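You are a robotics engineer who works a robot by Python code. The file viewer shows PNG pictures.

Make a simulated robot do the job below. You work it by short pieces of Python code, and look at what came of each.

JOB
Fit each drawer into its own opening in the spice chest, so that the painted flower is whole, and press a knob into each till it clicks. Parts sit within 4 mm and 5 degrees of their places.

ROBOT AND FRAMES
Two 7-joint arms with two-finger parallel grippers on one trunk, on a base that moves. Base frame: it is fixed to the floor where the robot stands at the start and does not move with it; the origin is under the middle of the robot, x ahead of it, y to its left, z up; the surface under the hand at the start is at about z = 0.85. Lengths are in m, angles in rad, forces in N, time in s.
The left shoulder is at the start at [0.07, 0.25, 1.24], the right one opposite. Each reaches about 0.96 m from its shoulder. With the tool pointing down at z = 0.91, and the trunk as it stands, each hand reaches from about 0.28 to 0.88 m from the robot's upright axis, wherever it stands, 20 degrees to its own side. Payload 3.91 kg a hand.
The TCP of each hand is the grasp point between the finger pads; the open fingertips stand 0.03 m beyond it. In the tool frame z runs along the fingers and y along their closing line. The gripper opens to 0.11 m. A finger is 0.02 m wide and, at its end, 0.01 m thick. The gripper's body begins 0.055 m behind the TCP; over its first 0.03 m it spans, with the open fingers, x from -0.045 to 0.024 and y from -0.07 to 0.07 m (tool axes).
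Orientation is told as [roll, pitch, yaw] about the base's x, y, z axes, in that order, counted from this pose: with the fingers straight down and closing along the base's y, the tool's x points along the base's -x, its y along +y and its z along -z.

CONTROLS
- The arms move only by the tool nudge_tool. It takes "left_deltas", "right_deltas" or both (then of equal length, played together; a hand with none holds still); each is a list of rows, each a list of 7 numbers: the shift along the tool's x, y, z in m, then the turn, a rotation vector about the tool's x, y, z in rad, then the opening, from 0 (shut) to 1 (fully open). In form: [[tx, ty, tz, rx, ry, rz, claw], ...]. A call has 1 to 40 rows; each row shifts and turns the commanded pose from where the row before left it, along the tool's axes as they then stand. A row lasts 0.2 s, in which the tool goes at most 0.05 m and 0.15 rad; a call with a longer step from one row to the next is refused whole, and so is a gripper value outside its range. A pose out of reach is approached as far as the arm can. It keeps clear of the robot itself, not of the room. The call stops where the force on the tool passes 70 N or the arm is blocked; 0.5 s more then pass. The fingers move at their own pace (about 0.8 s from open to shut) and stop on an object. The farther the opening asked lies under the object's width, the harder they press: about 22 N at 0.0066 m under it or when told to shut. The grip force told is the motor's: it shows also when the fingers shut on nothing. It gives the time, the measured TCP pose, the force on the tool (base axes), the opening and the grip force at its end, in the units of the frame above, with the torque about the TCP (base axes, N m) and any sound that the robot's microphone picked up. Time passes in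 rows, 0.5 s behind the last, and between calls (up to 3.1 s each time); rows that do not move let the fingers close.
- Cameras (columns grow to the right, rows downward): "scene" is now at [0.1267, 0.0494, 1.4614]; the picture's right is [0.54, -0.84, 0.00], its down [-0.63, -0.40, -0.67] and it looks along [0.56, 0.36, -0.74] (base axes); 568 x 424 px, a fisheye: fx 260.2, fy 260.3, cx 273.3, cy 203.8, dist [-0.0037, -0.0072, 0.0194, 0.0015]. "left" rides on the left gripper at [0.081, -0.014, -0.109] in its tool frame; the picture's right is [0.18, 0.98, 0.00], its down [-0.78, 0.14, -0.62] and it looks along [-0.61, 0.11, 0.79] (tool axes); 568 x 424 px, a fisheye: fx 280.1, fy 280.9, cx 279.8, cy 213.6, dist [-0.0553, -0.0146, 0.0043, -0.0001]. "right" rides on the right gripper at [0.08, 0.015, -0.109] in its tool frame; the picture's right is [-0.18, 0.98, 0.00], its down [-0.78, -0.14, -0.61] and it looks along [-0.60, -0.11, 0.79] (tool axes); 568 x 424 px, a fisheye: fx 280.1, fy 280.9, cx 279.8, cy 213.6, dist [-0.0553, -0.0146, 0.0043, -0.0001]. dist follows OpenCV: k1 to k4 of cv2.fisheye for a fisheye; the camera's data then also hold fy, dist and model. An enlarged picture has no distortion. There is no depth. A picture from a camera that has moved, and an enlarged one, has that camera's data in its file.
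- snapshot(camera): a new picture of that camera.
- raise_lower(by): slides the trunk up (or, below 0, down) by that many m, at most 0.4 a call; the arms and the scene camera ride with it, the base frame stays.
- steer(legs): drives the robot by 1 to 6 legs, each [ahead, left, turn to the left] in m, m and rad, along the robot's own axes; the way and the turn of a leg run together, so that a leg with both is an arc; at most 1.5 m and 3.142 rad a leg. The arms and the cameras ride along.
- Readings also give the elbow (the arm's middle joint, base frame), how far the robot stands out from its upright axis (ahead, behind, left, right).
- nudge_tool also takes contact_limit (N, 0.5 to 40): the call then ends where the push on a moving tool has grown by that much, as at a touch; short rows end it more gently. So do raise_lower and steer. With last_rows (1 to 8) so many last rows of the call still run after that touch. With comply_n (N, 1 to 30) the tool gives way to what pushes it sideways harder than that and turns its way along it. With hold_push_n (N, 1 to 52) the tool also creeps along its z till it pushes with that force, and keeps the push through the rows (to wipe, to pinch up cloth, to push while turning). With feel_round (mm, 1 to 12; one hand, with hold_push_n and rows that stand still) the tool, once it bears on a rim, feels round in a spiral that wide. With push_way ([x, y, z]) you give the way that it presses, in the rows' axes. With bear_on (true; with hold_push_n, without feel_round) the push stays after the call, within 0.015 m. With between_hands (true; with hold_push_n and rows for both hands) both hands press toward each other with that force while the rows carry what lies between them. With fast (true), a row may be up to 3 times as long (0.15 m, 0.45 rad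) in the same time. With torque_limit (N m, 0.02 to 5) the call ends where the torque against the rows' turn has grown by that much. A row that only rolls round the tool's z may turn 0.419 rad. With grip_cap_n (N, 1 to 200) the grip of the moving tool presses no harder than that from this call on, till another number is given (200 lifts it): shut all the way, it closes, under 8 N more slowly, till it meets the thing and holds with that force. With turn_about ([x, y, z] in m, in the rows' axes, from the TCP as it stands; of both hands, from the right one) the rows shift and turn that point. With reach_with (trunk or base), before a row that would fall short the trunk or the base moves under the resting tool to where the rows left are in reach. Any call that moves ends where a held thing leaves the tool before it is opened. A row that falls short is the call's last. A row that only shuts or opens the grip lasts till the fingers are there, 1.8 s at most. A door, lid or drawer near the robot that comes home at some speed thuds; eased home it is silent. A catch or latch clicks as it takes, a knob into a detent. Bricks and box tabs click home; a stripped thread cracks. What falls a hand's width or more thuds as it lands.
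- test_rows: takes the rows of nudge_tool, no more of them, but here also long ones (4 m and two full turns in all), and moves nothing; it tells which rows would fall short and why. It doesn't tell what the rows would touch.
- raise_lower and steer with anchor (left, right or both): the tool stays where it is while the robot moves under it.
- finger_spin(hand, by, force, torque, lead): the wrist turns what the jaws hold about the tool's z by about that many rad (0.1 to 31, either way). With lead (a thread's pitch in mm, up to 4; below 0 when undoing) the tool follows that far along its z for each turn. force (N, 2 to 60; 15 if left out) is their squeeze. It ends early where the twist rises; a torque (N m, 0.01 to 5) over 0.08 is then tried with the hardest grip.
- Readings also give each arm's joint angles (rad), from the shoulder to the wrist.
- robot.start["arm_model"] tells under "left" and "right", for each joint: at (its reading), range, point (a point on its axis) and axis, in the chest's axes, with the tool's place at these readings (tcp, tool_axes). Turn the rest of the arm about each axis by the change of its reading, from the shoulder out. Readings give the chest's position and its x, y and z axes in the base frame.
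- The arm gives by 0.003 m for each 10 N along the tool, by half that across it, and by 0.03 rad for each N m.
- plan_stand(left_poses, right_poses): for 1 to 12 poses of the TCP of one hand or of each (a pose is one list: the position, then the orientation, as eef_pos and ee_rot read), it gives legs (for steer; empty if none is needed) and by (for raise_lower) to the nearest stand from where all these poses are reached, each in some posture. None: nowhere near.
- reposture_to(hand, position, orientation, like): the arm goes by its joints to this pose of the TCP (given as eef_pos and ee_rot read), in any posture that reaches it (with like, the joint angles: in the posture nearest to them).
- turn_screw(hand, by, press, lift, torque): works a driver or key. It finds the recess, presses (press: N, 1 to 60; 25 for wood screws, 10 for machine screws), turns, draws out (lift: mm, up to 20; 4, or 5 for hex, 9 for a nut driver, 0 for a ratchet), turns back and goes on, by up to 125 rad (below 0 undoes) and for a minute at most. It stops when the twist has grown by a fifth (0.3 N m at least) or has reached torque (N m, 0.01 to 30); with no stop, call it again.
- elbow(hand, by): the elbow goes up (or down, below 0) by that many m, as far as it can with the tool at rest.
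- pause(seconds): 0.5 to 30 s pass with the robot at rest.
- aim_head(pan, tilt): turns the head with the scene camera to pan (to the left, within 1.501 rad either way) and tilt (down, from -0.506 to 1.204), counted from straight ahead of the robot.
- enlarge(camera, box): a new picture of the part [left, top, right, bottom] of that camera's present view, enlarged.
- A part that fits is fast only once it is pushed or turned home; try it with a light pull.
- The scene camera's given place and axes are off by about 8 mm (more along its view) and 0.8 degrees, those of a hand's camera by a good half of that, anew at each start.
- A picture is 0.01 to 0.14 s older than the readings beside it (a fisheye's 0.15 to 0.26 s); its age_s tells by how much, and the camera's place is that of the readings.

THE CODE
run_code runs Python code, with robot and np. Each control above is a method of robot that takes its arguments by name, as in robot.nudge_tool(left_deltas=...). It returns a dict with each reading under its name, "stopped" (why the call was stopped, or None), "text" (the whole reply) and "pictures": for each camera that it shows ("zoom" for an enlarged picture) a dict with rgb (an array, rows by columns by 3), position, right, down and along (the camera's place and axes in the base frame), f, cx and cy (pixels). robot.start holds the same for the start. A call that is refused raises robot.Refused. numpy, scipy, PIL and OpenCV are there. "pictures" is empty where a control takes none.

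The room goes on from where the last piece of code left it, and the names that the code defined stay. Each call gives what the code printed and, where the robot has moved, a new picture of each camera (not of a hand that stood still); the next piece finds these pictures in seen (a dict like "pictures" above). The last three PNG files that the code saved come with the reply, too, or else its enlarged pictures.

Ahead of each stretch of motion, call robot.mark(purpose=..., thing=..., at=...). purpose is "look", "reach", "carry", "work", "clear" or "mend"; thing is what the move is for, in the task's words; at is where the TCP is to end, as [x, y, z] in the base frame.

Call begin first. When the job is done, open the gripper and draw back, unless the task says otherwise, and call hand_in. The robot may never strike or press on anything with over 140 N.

Request:
begin()

```text
The code runs in /workdir/runs/start0.
time: 0.0
left_eef_pos: [0.3726, 0.5714, 1.2823]
left_ee_rot: [0.0, 0.003, -0.001]
left_force: [-0.6, -0.3, -1.0]
left_ft_torque: [0.06, -0.01, -0.04]
left_finger_gap: 0.11
left_gripper_force: 0.1
left_joint angles: [0.506, 1.974, -0.182, 1.852, 2.016, -1.794, 0.192]
left_elbow: [0.0124, 0.6172, 1.3842]
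right_eef_pos: [0.5766, 0.0322, 1.2778]
right_ee_rot: [0.0, 0.001, 0.001]
right_force: [-0.2, 0.3, -0.3]
right_ft_torque: [0.0, 0.0, 0.01]
right_finger_gap: 0.1101
right_gripper_force: 0.0
right_joint angles: [1.81, 0.166, -1.292, 1.381, -1.388, 1.92, -1.861]
right_elbow: [0.4544, -0.3008, 1.3407]
trunk travel left (down, up): [-0.675, 0.265]
robot x, y, heading: [-0.0002, 0.0001, 0.004]
stands out: [0.626, 0.29, 0.697, 0.372]
chest position: [0.0038, 0.004, 1.2399]
chest axes: [[1.0, 0.0, -0.0031], [0.0, 1.0, -0.002], [0.0031, 0.002, 1.0]]
head pan, tilt: [0.572, 0.836]
at 0 s; pictures: scene, right, left
```

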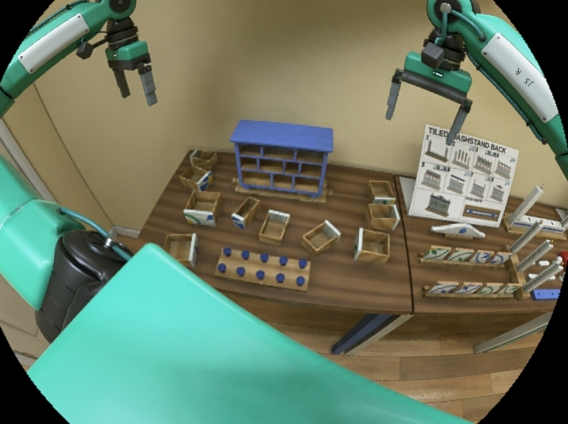

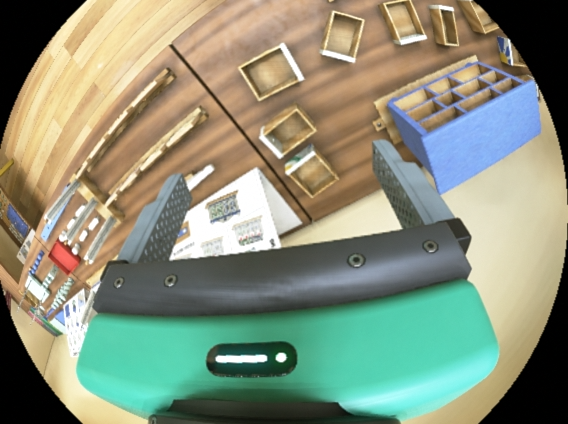

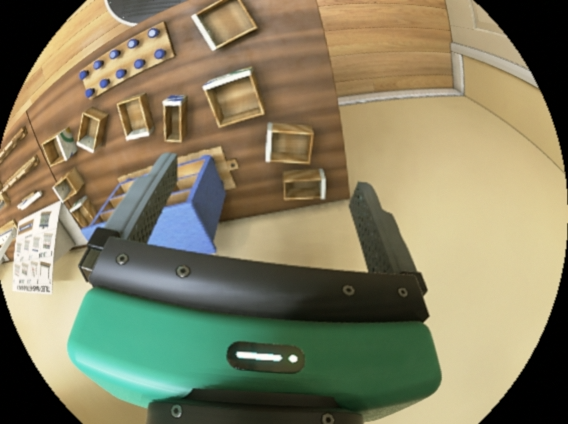

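```python
print(robot.start.keys())
print(robot.start['arm_model'])
for k,v in robot.start['pictures'].items():
    print(k,{a:b for a,b in v.items() if a!='rgb'})
r=robot.enlarge(camera='scene',box=[150,110,410,300])
print(r['text'])
print({a:b for a,b in r['pictures']['zoom'].items() if a!='rgb'}, r['pictures']['zoom']['rgb'].shape)
r=robot.enlarge(camera='scene',box=[220,115,345,210])
```

```text
dict_keys(['stopped', 'text', 'time', 'left_eef_pos', 'left_ee_rot', 'left_force', 'left_ft_torque', 'left_finger_gap', 'left_gripper_force', 'left_joint angles', 'left_elbow', 'right_eef_pos', 'right_ee_rot', 'right_force', 'right_ft_torque', 'right_finger_gap', 'right_gripper_force', 'right_joint angles', 'right_elbow', 'trunk travel left (down, up)', 'robot x, y, heading', 'stands out', 'chest position', 'chest axes', 'head pan, tilt', 'pictures', 'arm_model'])
{'left': {'at': [0.50702, 1.97327, -0.18221, 1.85127, 2.01533, -1.79507, 0.19181], 'range': [[-1.15192, 2.96706], [-0.40143, 2.56563], [-2.56563, 2.56563], [0.03491, 2.51327], [-2.86234, 2.86234], [-2.00713, 2.00713], [-3.00197, 3.00197]], 'point': [[0.0662, 0.172, 0.0009], [0.0662, 0.2476, 0.001], [0.0433, 0.3579, 0.0423], [0.0085, 0.6167, 0.1452], [0.1232, 0.6127, 0.1805], [0.3637, 0.5656, 0.2375], [0.364, 0.5658, 0.1825]], 'axis': [[0.0, -1.0, -0.002], [0.8727, -0.001, 0.4882], [0.1912, -0.9194, -0.3436], [0.2837, 0.3869, -0.8774], [-0.9559, 0.187, -0.2267], [-0.1909, -0.9816, -0.0045], [-0.0052, -0.0036, 1.0]], 'slides': [False, False, False, False, False, False, False], 'tcp': [0.3647, 0.5663, 0.0475], 'tool_axes': [[-1.0, 0.0004, -0.0052], [0.0004, 1.0, 0.0036], [0.0052, 0.0036, -1.0]]}, 'right': {'at': [1.81043, 0.16563, -1.29172, 1.38143, -1.38806, 1.91986, -1.86035], 'range': [[-1.15192, 2.96706], [-0.40143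, 2.56563], [-2.56563, 2.56563], [0.03491, 2.51327], [-2.86234, 2.86234], [-2.00713, 2.00713], [-3.00197, 3.00197]], 'point': [[0.0662, -0.1768, 0.0002], [0.0662, -0.2524, 0.0], [0.1811, -0.2723, 0.0284], [0.4509, -0.2996, 0.1008], [0.5009, -0.1999, 0.1454], [0.568, 0.0264, 0.2325], [0.5683, 0.0265, 0.1775]], 'axis': [[0.0, -1.0, -0.002], [0.2403, 0.0019, -0.9707], [0.9574, -0.1653, 0.2366], [-0.2751, -0.2736, 0.9217], [0.2664, 0.8995, 0.3464], [-0.9584, 0.2854, -0.0041], [0.0053, 0.0034, -1.0]], 'slides': [False, False, False, False, False, False, False], 'tcp': [0.569, 0.027, 0.0425], 'tool_axes': [[-1.0, -0.0001, -0.0053], [-0.0001, 1.0, 0.0034], [0.0053, 0.0034, -1.0]]}}
scene {'position': array([0.1267, 0.0494, 1.4614]), 'right': array([ 0.5412, -0.8409,  0.    ]), 'down': array([-0.6262, -0.403 , -0.6674]), 'along': array([ 0.5613,  0.3612, -0.7447]), 'f': 260.2, 'cx': 273.3, 'cy': 203.8, 'fy': 260.3, 'dist': array([-0.0037, -0.0072,  0.0194,  0.0015]), 'model': 'fisheye', 'age_s': 0.191}
right {'position': array([0.4971, 0.0469, 1.387 ]), 'right': array([ 1.771e-01,  9.842e-01, -3.000e-04]), 'down': array([ 0.7761, -0.1395,  0.6149]), 'along': array([ 0.6052, -0.1092, -0.7886]), 'f': 280.1, 'cx': 279.8, 'cy': 213.6, 'fy': 280.9, 'dist': array([-0.0553, -0.0146,  0.0043, -0.0001]), 'model': 'fisheye', 'age_s': 0.225}
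left {'position': array([0.2938, 0.5573, 1.3932]), 'right': array([-1.771e-01,  9.842e-01, -5.000e-04]), 'down': array([0.7766, 0.1401, 0.6141]), 'along': array([ 0.6045,  0.1083, -0.7892]), 'f': 280.1, 'cx': 279.8, 'cy': 213.6, 'fy': 280.9, 'dist': array([-0.0553, -0.0146,  0.0043, -0.0001]), 'model': 'fisheye', 'age_s': 0.245}
1.89 times; it has an f, cx and cy of its own
{'position': array([0.1267, 0.0494, 1.4614]), 'right': array([ 0.5412, -0.8409,  0.    ]), 'down': array([-0.6262, -0.403 , -0.6674]), 'along': array([ 0.5613,  0.3612, -0.7447]), 'f': 492.0, 'cx': 266.3, 'cy': 280.8, 'age_s': 0.191} (568, 568, 3)
at 0 s; pictures: 002_zoom.png, 003_zoom.png
```

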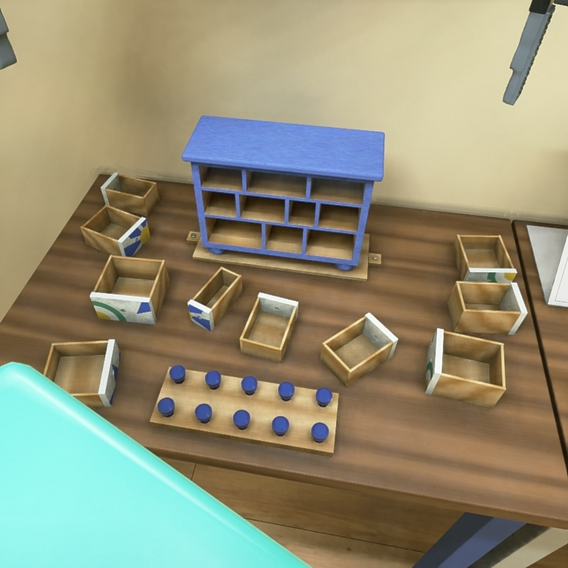

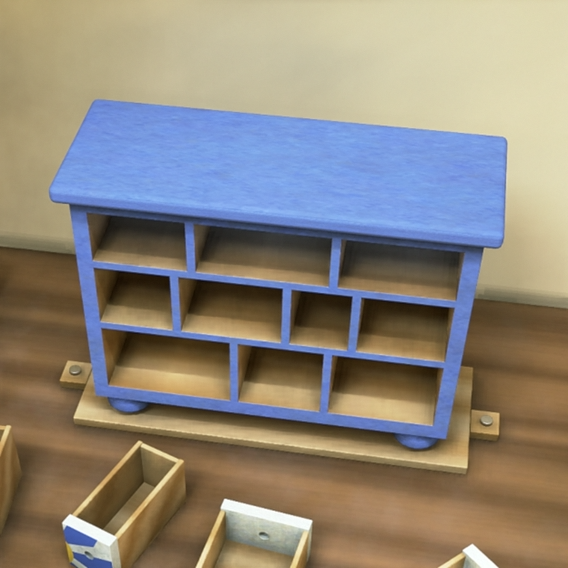

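```python
from PIL import Image
import pickle, os
Z={}
def zoom(cam,box,name):
    r=robot.enlarge(camera=cam,box=box)
    p=r['pictures']['zoom']; Z[name]=p
    return p
zoom('scene',[165,135,260,230],'s1')
zoom('scene',[160,190,255,285],'s2')
zoom('scene',[250,190,345,285],'s3')
```

```text
at 0 s; pictures: 004_zoom.png, 005_zoom.png, 006_zoom.png
```

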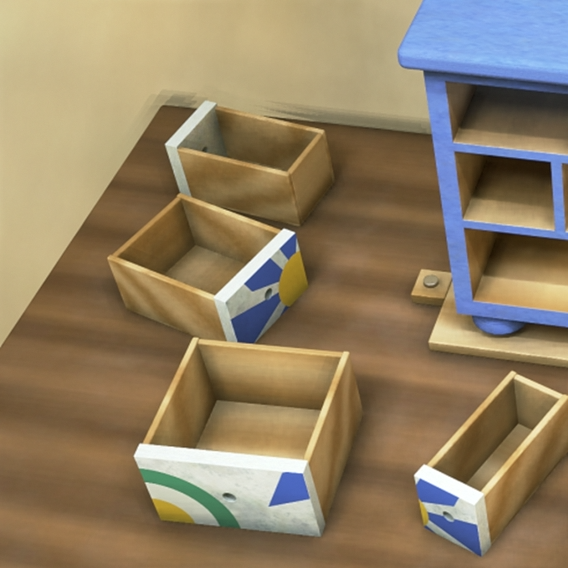

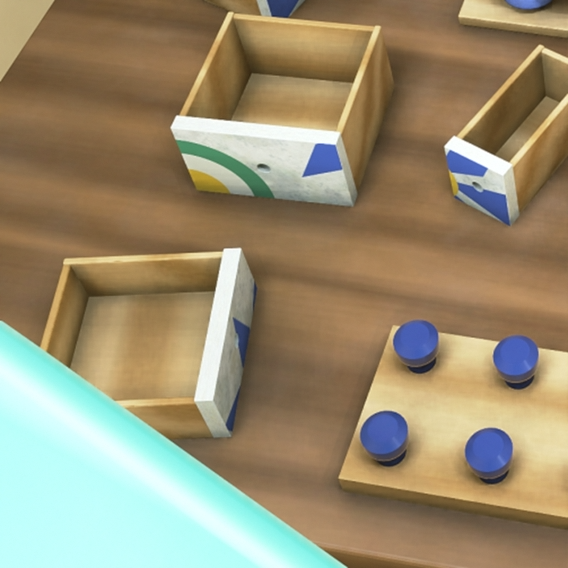

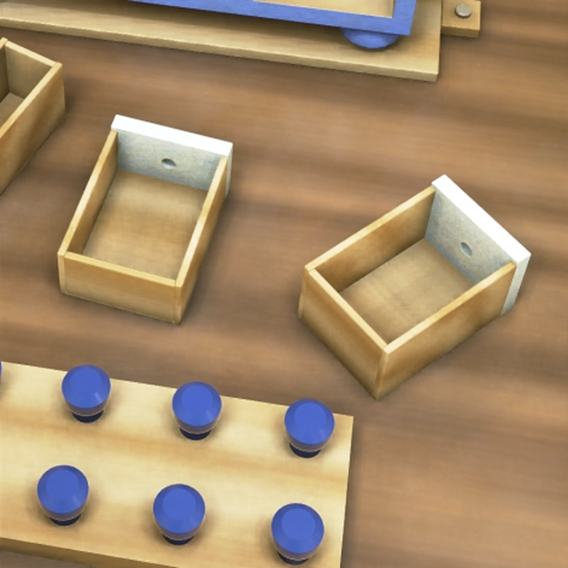

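```python
zoom('scene',[330,172,425,267],'s4')
zoom('scene',[215,215,315,315],'s5')
zoom('left',[180,0,380,200],'l1')
```

```text
at 0 s; pictures: 007_zoom.png, 008_zoom.png, 009_zoom.png
```

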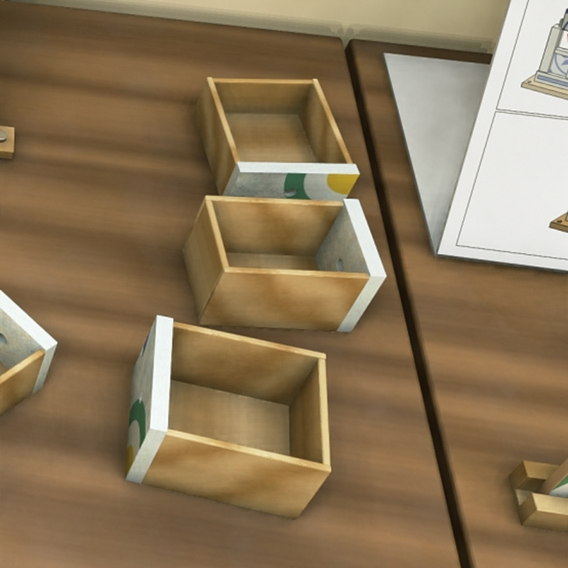

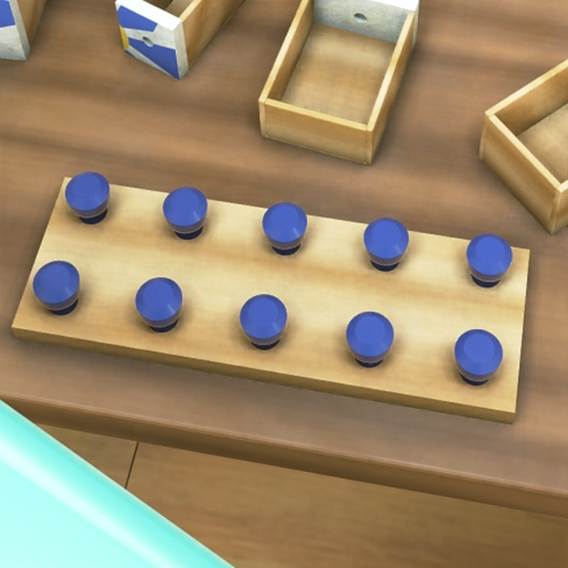

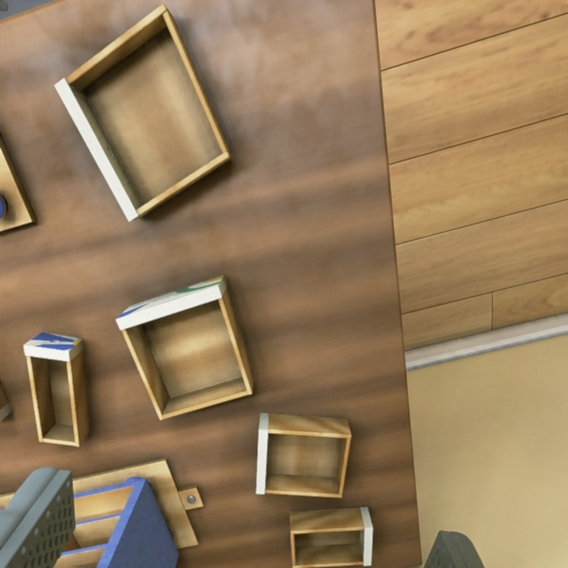

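```python
zoom('right',[230,30,350,150],'r1')
zoom('right',[240,95,360,215],'r2')
zoom('right',[310,0,470,110],'r3')
```

```text
at 0 s; pictures: 010_zoom.png, 011_zoom.png, 012_zoom.png
```

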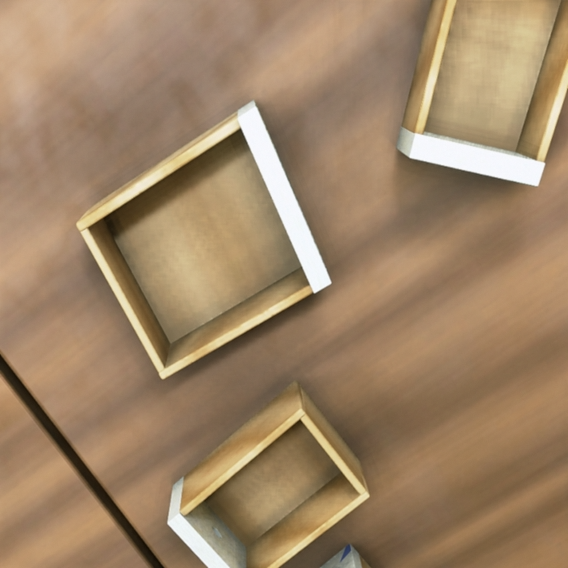

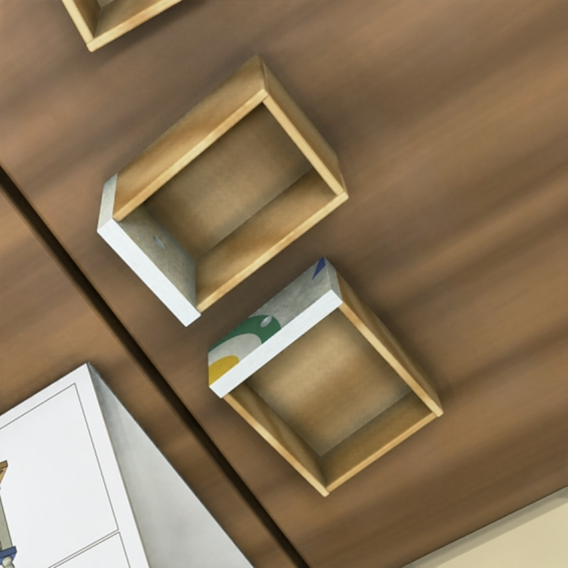

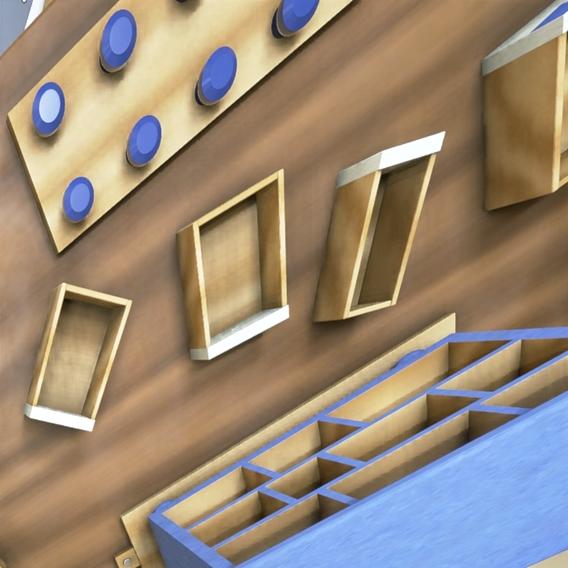

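```python
zoom('right',[370,40,550,200],'r4')
zoom('left',[30,80,190,240],'l2')
zoom('left',[70,15,200,145],'l3')
```

```text
at 0 s; pictures: 013_zoom.png, 014_zoom.png, 015_zoom.png
```

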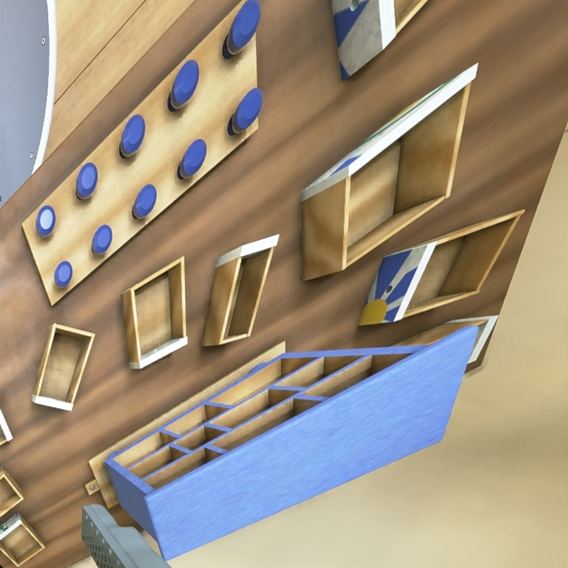

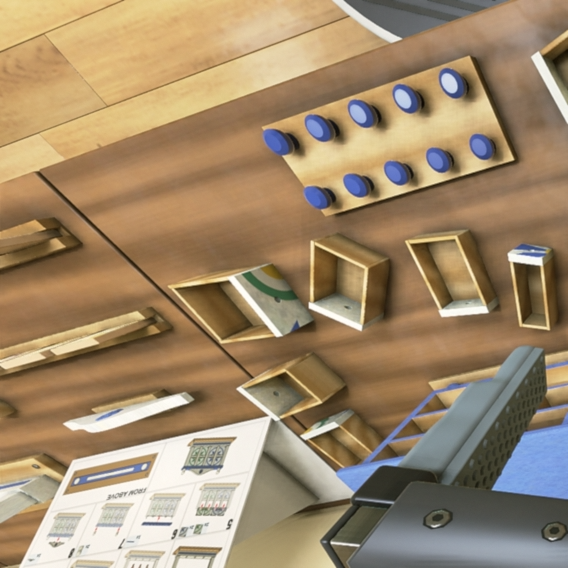

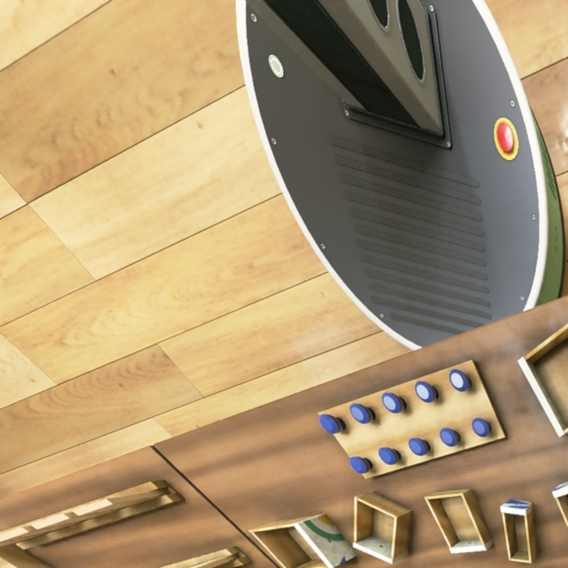

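```python
import cv2
from scipy.spatial.transform import Rotation as Rot
from scipy.optimize import least_squares
np.set_printoptions(precision=4,suppress=True,linewidth=160)
def camR(p): return np.array([p['right'],p['down'],p['along']]).T
def ray(p,u,v):
    if p.get('model')=='fisheye':
        K=np.array([[p['f'],0,p['cx']],[0,p['fy'],p['cy']],[0,0,1.]])
        x=cv2.fisheye.undistortPoints(np.array([[[u,v]]],float),K,np.array(p['dist'],float))[0,0]
    else: x=np.array([(u-p['cx'])/p['f'],(v-p['cy'])/p['f']])
    d=camR(p)@np.array([x[0],x[1],1.]); return np.array(p['position']),d/np.linalg.norm(d)
def proj(p,P):
    P=np.atleast_2d(P); q=(P-p['position'])@camR(p)
    if p.get('model')=='fisheye':
        r=np.hypot(q[:,0],q[:,1]); th=np.arctan2(r,q[:,2]); k=p['dist']
        td=th*(1+k[0]*th**2+k[1]*th**4+k[2]*th**6+k[3]*th**8)
        return np.c_[p['f']*td*q[:,0]/r+p['cx'],p['fy']*td*q[:,1]/r+p['cy']]
    return np.c_[p['f']*q[:,0]/q[:,2]+p['cx'],p['f']*q[:,1]/q[:,2]+p['cy']]
def onz(p,u,v,z):
    o,d=ray(p,u,v); return o+d*(z-o[2])/d[2]
def tri(obs):
    A=np.zeros((3,3));b=np.zeros(3);R=[]
    for p,u,v in obs:
        o,d=ray(p,u,v);M=np.eye(3)-np.outer(d,d);A+=M;b+=M@o;R.append((o,M))
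    X=np.linalg.solve(A,b); return X,[round(float(np.linalg.norm(M@(X-o))),4) for o,M in R]
zoom('scene',[220,115,345,210],'sc'); zoom('scene',[150,110,410,300],'sall')
print('board corners')
print(tri([(Z['s5'],529,249),(Z['r3'],60,252),(Z['l2'],327,215)]))
print(tri([(Z['s5'],515,412),(Z['r3'],8,117),(Z['l2'],262,128)]))
print(tri([(Z['s5'],13,326),(Z['l2'],470,56)]))
print(tri([(Z['s5'],67,177),(Z['l2'],514,159)]))
print('chest top')
print(tri([(Z['sc'],503,237),(Z['r4'],147,493)]))
print(tri([(Z['sc'],51,192),(Z['r4'],476,325)]))
print(tri([(Z['sc'],95,100),(Z['r4'],442,441)]))
print(tri([(Z['sc'],507,138),(Z['r4'],166,559)]))
for u,v in [(0,323),(103,172),(513,218),(560,522),(200,465)]:
    print(onz(Z['sall'],u,v,0.85))
```

```text
board corners
(array([0.449 , 0.1471, 0.8725]), [0.0044, 0.0037, 0.0031])
(array([0.3748, 0.1138, 0.8734]), [0.0023, 0.0033, 0.0025])
(array([0.2851, 0.3311, 0.8709]), [0.0028, 0.0028])
(array([0.3606, 0.3628, 0.8703]), [0.0034, 0.0034])
chest top
(array([0.6342, 0.2027, 1.0896]), [0.0005, 0.0005])
(array([0.5397, 0.4483, 1.0819]), [0.0005, 0.0005])
(array([0.6337, 0.4881, 1.0848]), [0.0, 0.0])
(array([0.7292, 0.2421, 1.09  ]), [0.0009, 0.0009])
[0.2904 0.6454 0.85  ]
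[0.6593 0.7963 0.85  ]
[0.9727 0.0411 0.85  ]
[ 0.456  -0.1436  0.85  ]
[0.2828 0.2484 0.85  ]
at 0 s; pictures: 016_zoom.png, 017_zoom.png
```

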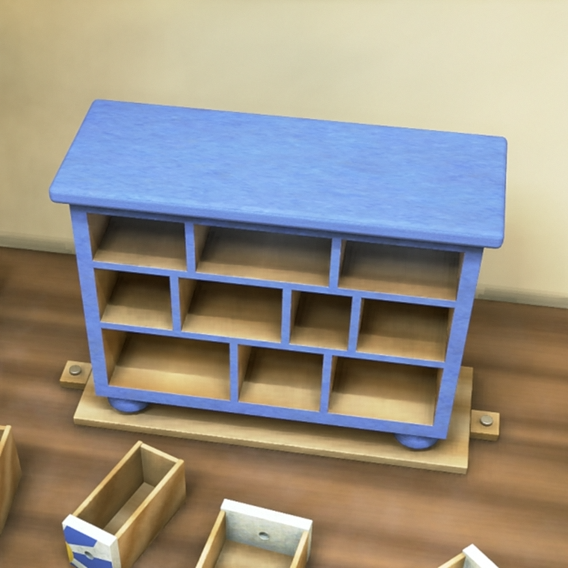

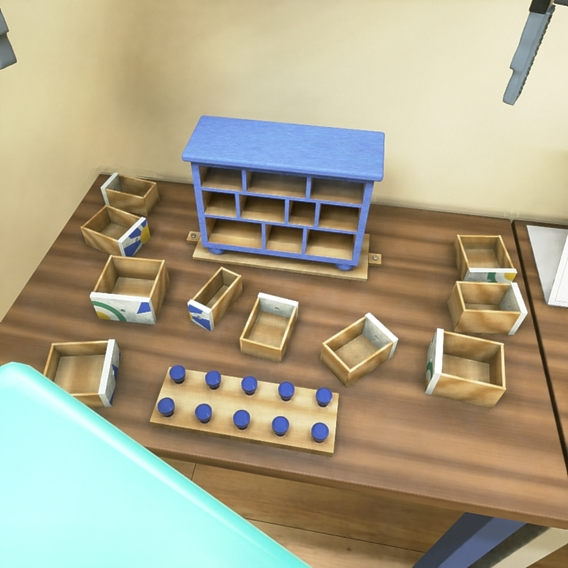

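```python
zoom('scene',[226,128,296,198],'scL'); zoom('scene',[275,135,345,205],'scR')
zoom('left',[195,55,290,150],'l4'); zoom('left',[250,112,345,207],'l5'); zoom('left',[180,0,275,70],'l6')
```

```text
at 0 s; pictures: 020_zoom.png, 021_zoom.png, 022_zoom.png
```

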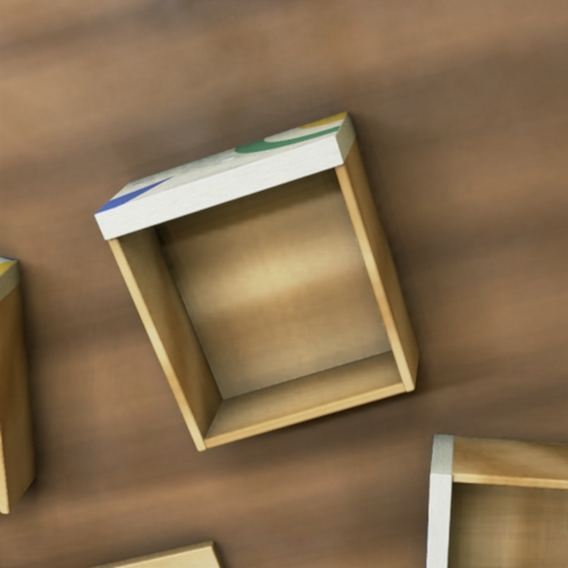

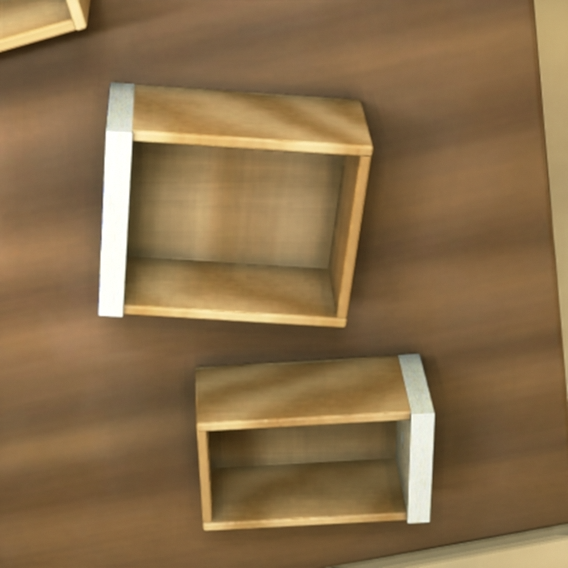

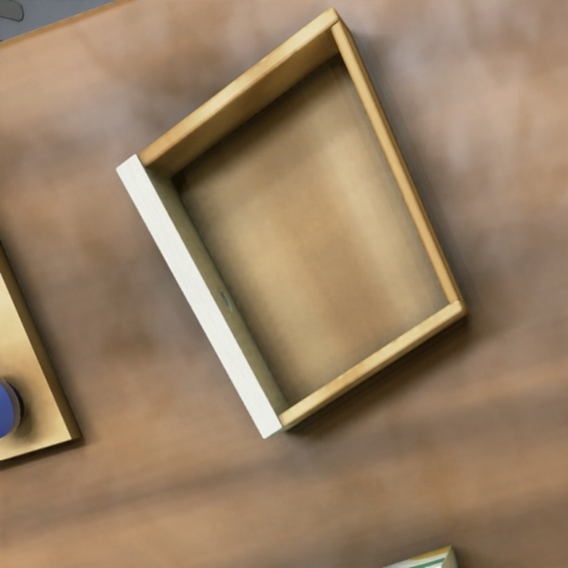

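```python
zoom('left',[105,75,200,170],'l7'); zoom('right',[310,0,405,80],'r5'); zoom('right',[385,55,490,150],'r6')
```

```text
at 0 s; pictures: 023_zoom.png, 024_zoom.png, 025_zoom.png
```

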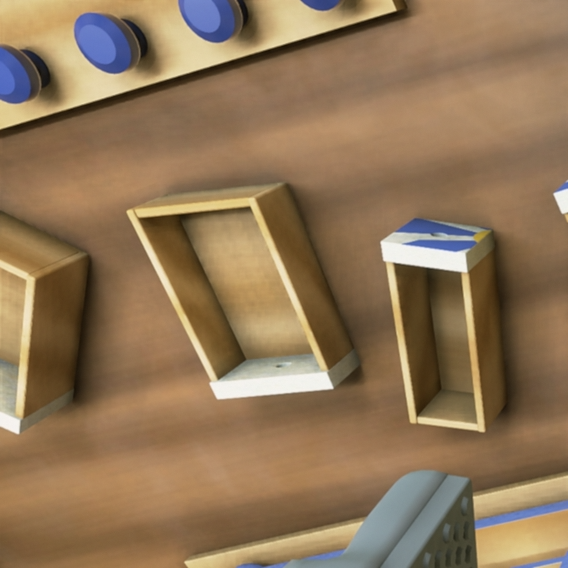

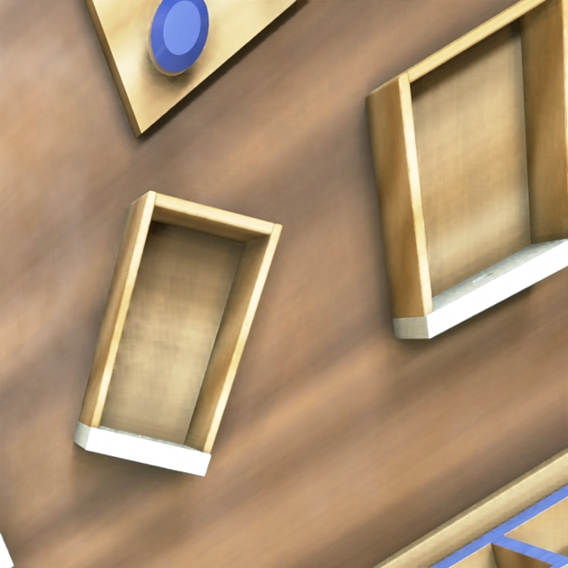

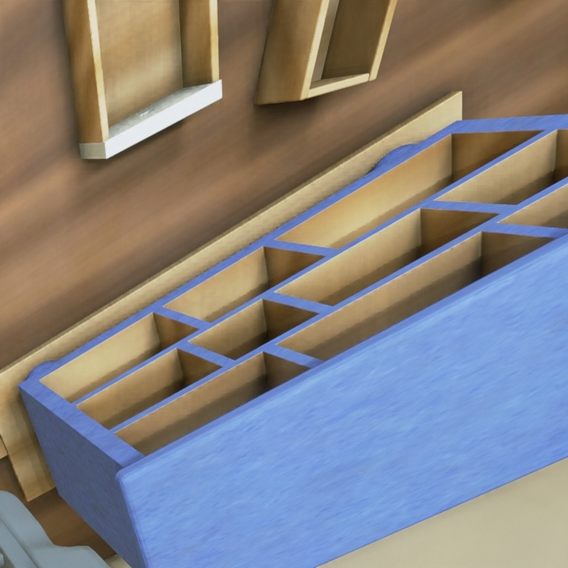

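```python
OBS={
's1':{'A':dict(FTL=(206,101),BTL=(216,103),FTR=(166,144),BTR=(176,147),KTL=(325,129),KTR=(291,173),KBR=(299,224),KBL=(334,176)),
 'B':dict(FTL=(224,301),BTL=(214,296),FTR=(296,233),BTR=(284,229),FBR=(307,283),KTL=(108,259),KTR=(181,195),KBL=(127,309)),
 'C':dict(FTL=(135,456),FTR=(305,472),BTL=(140,444),BTR=(309,460),FBL=(161,520),FBR=(321,536),KTL=(193,338),KTR=(349,351)),
 'E':dict(FTL=(415,476),FTR=(478,503),BTL=(422,464),BTR=(485,492),FBR=(482,556),KTL=(512,372))},
's2':{'D':dict(FTL=(213,401),BTL=(195,401),FTR=(241,248),BTR=(224,248),FBL=(230,436),FBR=(256,285),KTR=(64,259)),
 'C':dict(FTL=(171,127),FTR=(336,142),FBL=(196,190),FBR=(351,206),KTL=(228,13),KTR=(381,26)),
 'E':dict(FTL=(445,147),FTR=(506,173),FBR=(510,224),KTL=(540,46))},
's3':{'F':dict(FTL=(233,143),FTR=(116,115),BTL=(230,155),BTR=(111,127),KTL=(184,283),KTR=(58,253),KBL=(178,323),KBR=(61,291)),
 'G':dict(FTL=(531,255),FTR=(444,175),BTL=(520,265),BTR=(432,184),KTL=(384,351),KTR=(303,267),KBL=(378,399),KBR=(299,316))},
's4':{'H':dict(FTL=(157,316),BTL=(173,318),FTR=(150,429),BTR=(167,431),FBR=(126,479),KTL=(326,354),KTR=(331,470),KBR=(296,518)),
 'I':dict(FTL=(386,277),BTL=(371,277),FTR=(358,199),BTR=(344,199),FBL=(351,332),KTL=(223,271),KTR=(205,196),KBL=(199,324)),
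 'J':dict(FTL=(238,172),FTR=(360,174),BTL=(236,162),BTR=(356,164),KTL=(207,78),KTR=(317,79))},
'l4':{'C':dict(FTL=(338,137),FTR=(95,215),BTL=(343,162),BTR=(105,239),KTL=(414,390),KTR=(199,451),FBL=(347,112))},
'l5':{'B':dict(FTL=(106,131),BTL=(132,132),FTR=(98,316),BTR=(123,317),FBL=(111,83),KTL=(373,149),KTR=(346,327),KBL=(360,100)),
 'A':dict(FTL=(430,522),BTL=(407,523),FTR=(435,413),BTR=(412,414),FBR=(420,353),KTL=(203,530),KTR=(197,425),KBR=(196,367))},
'l6':{'D':dict(FTL=(116,169),BTL=(135,154),FTR=(265,439),BTR=(283,428),KTL=(333,8),KTR=(467,311))},
'l7':{'F':dict(FTL=(217,399),BTL=(209,383),FTR=(333,388),BTR=(327,371),FBR=(359,364),KTL=(127,211),KTR=(257,197),KBR=(287,182)),
 'E':dict(FTL=(466,253),FTR=(381,241),BTL=(467,272),BTR=(384,261),FBL=(492,230),KTL=(485,432),KTR=(411,423))},
'r5':{'G':dict(FTL=(85,450),BTL=(91,428),FTR=(205,476),BTR=(211,454),KTL=(149,191),KTR=(282,225),FBL=(74,441)),
 'F':dict(FTL=(429,338),BTL=(426,317),FBL=(395,337),KTL=(399,75),KBL=(367,96))},
'r1':{'H':dict(FTL=(331,283),BTL=(314,293),FTR=(254,101),BTR=(237,111),KTL=(163,378),KTR=(77,224))},
'r2':{'I':dict(FTL=(97,230),BTL=(112,218),FTR=(186,326),BTR=(201,314),KTL=(264,90),KTR=(348,196),KBL=(258,54),FBL=(104,183)),
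 'J':dict(FTL=(333,289),BTL=(343,302),FTR=(209,386),BTR=(220,398),KTL=(443,413),KTR=(326,496),FBL=(324,257),FBR=(209,352))},
'sc':{'T1':dict(BL=(93,262),BR=(187,271)),'T2':dict(BL=(196,272),BR=(329,286)),'T3':dict(BL=(338,288),BR=(456,301)),
 'M1':dict(TL=(94,268),TR=(169,276),BL=(101,322),BR=(173,330)),'M2':dict(TL=(178,277),TR=(283,288),BL=(181,331),BR=(281,343)),
 'M3':dict(TL=(291,289),TR=(352,296),BL=(289,344),BR=(348,351)),'M4':dict(TL=(361,297),TR=(455,307),BL=(356,352),BR=(446,362)),
 'B1':dict(TL=(101,328),TR=(229,342),BL=(108,386),BR=(231,400)),'B2':dict(TL=(237,343),TR=(324,353),BL=(238,402),BR=(320,412)),'B3':dict(TL=(332,355),TR=(445,368),BL=(327,413),BR=(434,426))},
'r6':{'B1':dict(BL=(452,134),BR=(274,240)),'B2':dict(BL=(264,246),BR=(162,306)),'B3':dict(BL=(153,312),BR=(39,380)),
 'M1':dict(BL=(556,130),BR=(433,201)),'M2':dict(BL=(421,208),BR=(273,292)),'M3':dict(BL=(263,298),BR=(187,342)),'M4':dict(BL=(177,348),BR=(76,406)),
 'T1':dict(BR=(496,223)),'T2':dict(BL=(482,231),BR=(275,345)),'T3':dict(BL=(264,351),BR=(114,433))}}
OBS['sc']['T1'].update(TL=(88,212),TR=(185,221)); OBS['sc']['T3'].update(TL=(342,239),TR=(464,252))
DR='ABCDEFGHIJ'; OP=['T1','T2','T3','M1','M2','M3','M4','B1','B2','B3']
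PSI=0.385
def Rz(a): return Rot.from_euler('z',a).as_matrix()
def Ry(a): return Rot.from_euler('y',a).as_matrix()
def Rx(a): return Rot.from_euler('x',a).as_matrix()
P={'zt':0.86,'t':0.008,'L':0.08,'dw':0.0015,'dh':0.003,'cx':0.59,'cy':0.33,'cpsi':PSI}
for c in 'slr':
    for k in range(6): P[f'{c}{k}']=0.
def camfix(p,c,P):
    R=camR(p); e=np.array([P[f'{c}{k}'] for k in range(6)])
    R2=R@Rot.from_rotvec(e[3:]).as_matrix()
    q=dict(p); q['position']=np.array(p['position'])+R@e[:3]; q['right'],q['down'],q['along']=R2.T
    return q
def dloc(d,n,P):
    W,H=P[d+'W'],P[d+'H']; s=1 if n[2]=='L' else -1
    if n[0]=='K': return np.array([P['L'],s*(W/2-P['dw']),H-P['dh'] if n[1]=='T' else 0])
    return np.array([0 if n[0]=='F' else P['t'],s*W/2,H if n[1]=='T' else 0])
def dpt(d,n,P): return np.array([P[d+'x'],P[d+'y'],P['zt']])+Rz(P[d+'a'])@dloc(d,n,P)
def opt(o,n,P):
    y=P[o+('l' if n[1]=='L' else 'r')]; z=P['z'+o[0]+n[0]]
    return np.array([P['cx'],P['cy'],0])+Rz(P['cpsi'])@np.array([0,y,z])
for d in DR:
    for v,o in OBS.items():
        if d in o and 'FTL' in o[d] and 'FTR' in o[d]:
            a=onz(Z[v],*o[d]['FTL'],0.91); b=onz(Z[v],*o[d]['FTR'],0.91); m=(a+b)/2; e=a-b
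            P.update({d+'x':m[0],d+'y':m[1],d+'a':np.arctan2(e[1],e[0])-np.pi/2,d+'W':np.linalg.norm(e),d+'H':0.05}); break
for o in OP: P[o+'l']=0.02;P[o+'r']=-0.02
P.update(zBB=.9,zBT=.96,zMB=.965,zMT=1.01,zTB=1.02,zTT=1.07)
def priors(P):
    r=[]
    for c,s in (('s',1),('l',.55),('r',.55)):
        r+=[P[f'{c}{k}']/(0.005*s) for k in range(3)]+[P[f'{c}{k}']/(0.008*s) for k in range(3,6)]
    r.append((P['B1l']+P['B3r'])/1e-4)
    for a,b in (('T1l','B1l'),('M1l','B1l'),('T3r','B3r'),('M4r','B3r')): r.append((P[a]-P[b])/1e-4)
    return r
def solve(P,fun,keys=None,**kw):
    keys=keys or list(P)
    def f(x):
        Q=dict(P);Q.update(zip(keys,x));return fun(Q)
    s=least_squares(f,[P[k] for k in keys],x_scale=0.01,**kw)
    Q=dict(P);Q.update(zip(keys,map(float,s.x)));return Q,s
def res0(P):
    r=[]
    for v,o in OBS.items():
        p=camfix(Z[v],v[0],P); X=[];U=[]
        for d,pts in o.items():
            for n,uv in pts.items():
                X.append(dpt(d,n,P) if d in DR else opt(d,n,P));U.append(uv)
        r+=list(((proj(p,np.array(X))-np.array(U))/1.5).ravel())
    return np.array(r+priors(P))
P,s=solve(P,res0)
print(np.sqrt(np.mean(s.fun**2)),np.abs(s.fun).max())
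def show(P):
    print({k:round(P[k],4) for k in ['zt','t','L','dw','dh','cx','cy','cpsi']})
    for c in 'slr': print(c,np.array([P[f'{c}{k}'] for k in range(6)]))
    for d in DR:
        uv=Rz(-P['cpsi'])[:2,:2]@np.array([P[d+'x']-P['cx'],P[d+'y']-P['cy']])
        print(d,'W %.1f H %.1f'%(P[d+'W']*1e3,P[d+'H']*1e3),'xy %.4f %.4f'%(P[d+'x'],P[d+'y']),'uv',uv,'ang %.1f'%(((np.degrees(P[d+'a']-P['cpsi'])+180)%360)-180))
    for o in OP: print(o,'W %.1f H %.1f yc %.4f zb %.4f'%((P[o+'l']-P[o+'r'])*1e3,(P['z'+o[0]+'T']-P['z'+o[0]+'B'])*1e3,(P[o+'l']+P[o+'r'])/2,P['z'+o[0]+'B']))
show(P)
```

```text
0.610482795623045 2.8693805935792702
{'zt': 0.8576, 't': 0.0082, 'L': 0.0878, 'dw': 0.0006, 'dh': 0.0022, 'cx': 0.6112, 'cy': 0.345, 'cpsi': 0.4025}
s [-0.0004 -0.0004 -0.0002 -0.0037 -0.0075 -0.0039]
l [-0.0009 -0.0018 -0.004  -0.0077  0.0036  0.0025]
r [ 0.0021  0.0013  0.0038 -0.0016 -0.0036  0.0075]
A W 49.9 H 43.9 xy 0.5923 0.7107 uv [0.1259 0.3439] ang -98.9
B W 67.5 H 43.6 xy 0.5171 0.5731 uv [0.0028 0.2467] ang 73.2
C W 89.1 H 52.5 xy 0.3897 0.4798 uv [-0.151   0.2108] ang 2.9
D W 85.6 H 34.5 xy 0.3077 0.4218 uv [-0.2491  0.1896] ang 103.2
E W 37.8 H 43.3 xy 0.4448 0.3784 uv [-0.14    0.0959] ang -20.4
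F W 61.8 H 34.8 xy 0.5324 0.2950 uv [-0.092  -0.0152] ang 172.2
G W 57.4 H 42.5 xy 0.5629 0.1401 uv [-0.1246 -0.1696] ang 135.8
H W 73.8 H 52.8 xy 0.5567 0.0632 uv [-0.1604 -0.238 ] ang -95.3
I W 57.4 H 51.9 xy 0.7122 -0.0091 uv [-0.0458 -0.3654] ang 96.4
J W 73.5 H 34.3 xy 0.7597 0.0396 uv [ 0.017  -0.3392] ang 8.6
T1 W 63.0 H 38.2 yc 0.0866 zb 1.0104
T2 W 87.1 H 38.2 yc 0.0060 zb 1.0104
T3 W 75.0 H 38.2 yc -0.0806 zb 1.0104
M1 W 51.1 H 46.9 yc 0.0925 zb 0.9582
M2 W 69.5 H 46.9 yc 0.0267 zb 0.9582
M3 W 40.0 H 46.9 yc -0.0332 zb 0.9582
M4 W 59.3 H 46.9 yc -0.0884 zb 0.9582
B1 W 90.4 H 55.8 yc 0.0729 zb 0.8974
B2 W 59.6 H 55.8 yc -0.0076 zb 0.8974
B3 W 75.2 H 55.8 yc -0.0805 zb 0.8974
at 0 s; pictures: none, as the robot has not moved
```

```python
zoom('scene',[375,0,515,145],'hr'); zoom('scene',[65,0,175,110],'hl'); zoom('scene',[395,115,525,245],'easel')
```

```text
at 0 s; pictures: 026_zoom.png, 027_zoom.png, 028_zoom.png
```

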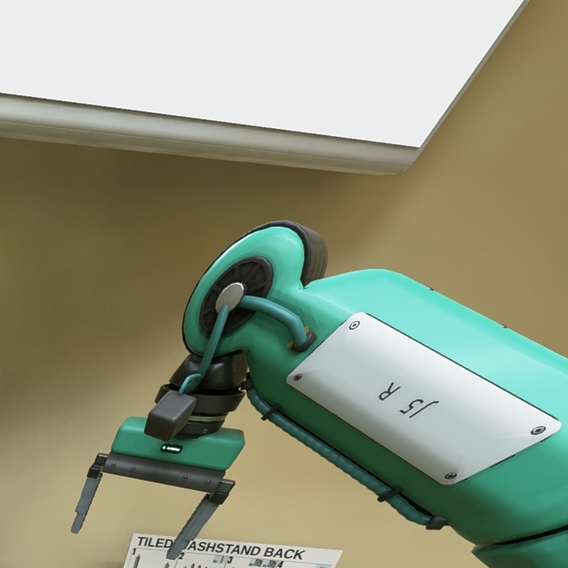

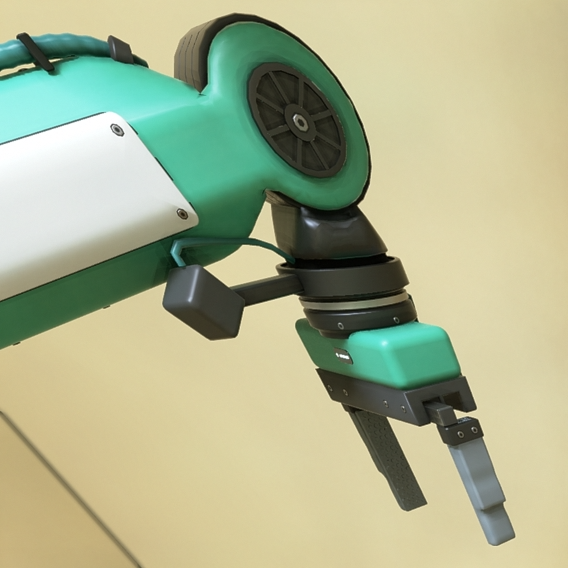

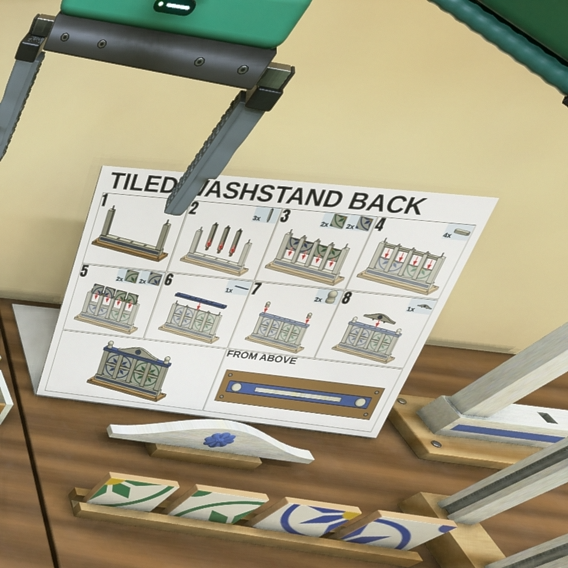

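```python
from PIL import ImageDraw
R0=np.diag([-1.,1.,-1.])
def rpy2R(r): return Rot.from_euler('xyz',r).as_matrix()@R0
def R2rpy(R): return Rot.from_matrix(R@R0.T).as_euler('xyz')
S=robot.start
def tool(h,S): return np.array(S[h+'_eef_pos']),rpy2R(S[h+'_ee_rot'])
zoom('scene',[105,50,165,110],'hl2'); zoom('scene',[380,50,480,150],'hr2')
def overlay(p,segs,name,scale=2,pts=None):
    im=Image.fromarray(p['rgb']).resize((p['rgb'].shape[1]*scale,p['rgb'].shape[0]*scale),Image.LANCZOS); d=ImageDraw.Draw(im)
    for sg in segs:
        a,b=np.array(sg[0]),np.array(sg[1]); q=(proj(p,a+(b-a)*np.linspace(0,1,8)[:,None])+.5)*scale-.5
        d.line([tuple(x) for x in q],fill=sg[2] if len(sg)>2 else 'red',width=1)
    if pts is not None:
        for x,y in (proj(p,pts)+.5)*scale-.5: d.ellipse([x-2,y-2,x+2,y+2],fill='red')
    if name: im.save(name)
    return im
def boxsegs(o,R,lo,hi,col='red'):
    C=np.array([[x,y,z] for x in (lo[0],hi[0]) for y in (lo[1],hi[1]) for z in (lo[2],hi[2])]); W=o+C@R.T
    return [(W[i],W[j],col) for i in range(8) for j in range(i) if bin(i^j).count('1')==1]
def handsegs(o,R,g):
    return boxsegs(o,R,[-.01,g/2,-.055],[.01,g/2+.01,.03])+boxsegs(o,R,[-.01,-g/2-.01,-.055],[.01,-g/2,.03])+boxsegs(o,R,[-.045,-.07,-.085],[.024,.07,-.055],'yellow')
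for h,v in (('left','hl'),('right','hr2')):
    o,R=tool(h,S); overlay(camfix(Z[v],'s',P),handsegs(o,R,.11),v+'_o.png',pts=np.array([S['pictures'][h]['position'],o]))
o,R=tool('left',S); overlay(camfix(S['pictures']['left'],'l',P),handsegs(o,R,.11),'lo.png')
```

```text
at 0 s; pictures: hl_o.png, hr2_o.png, lo.png
```

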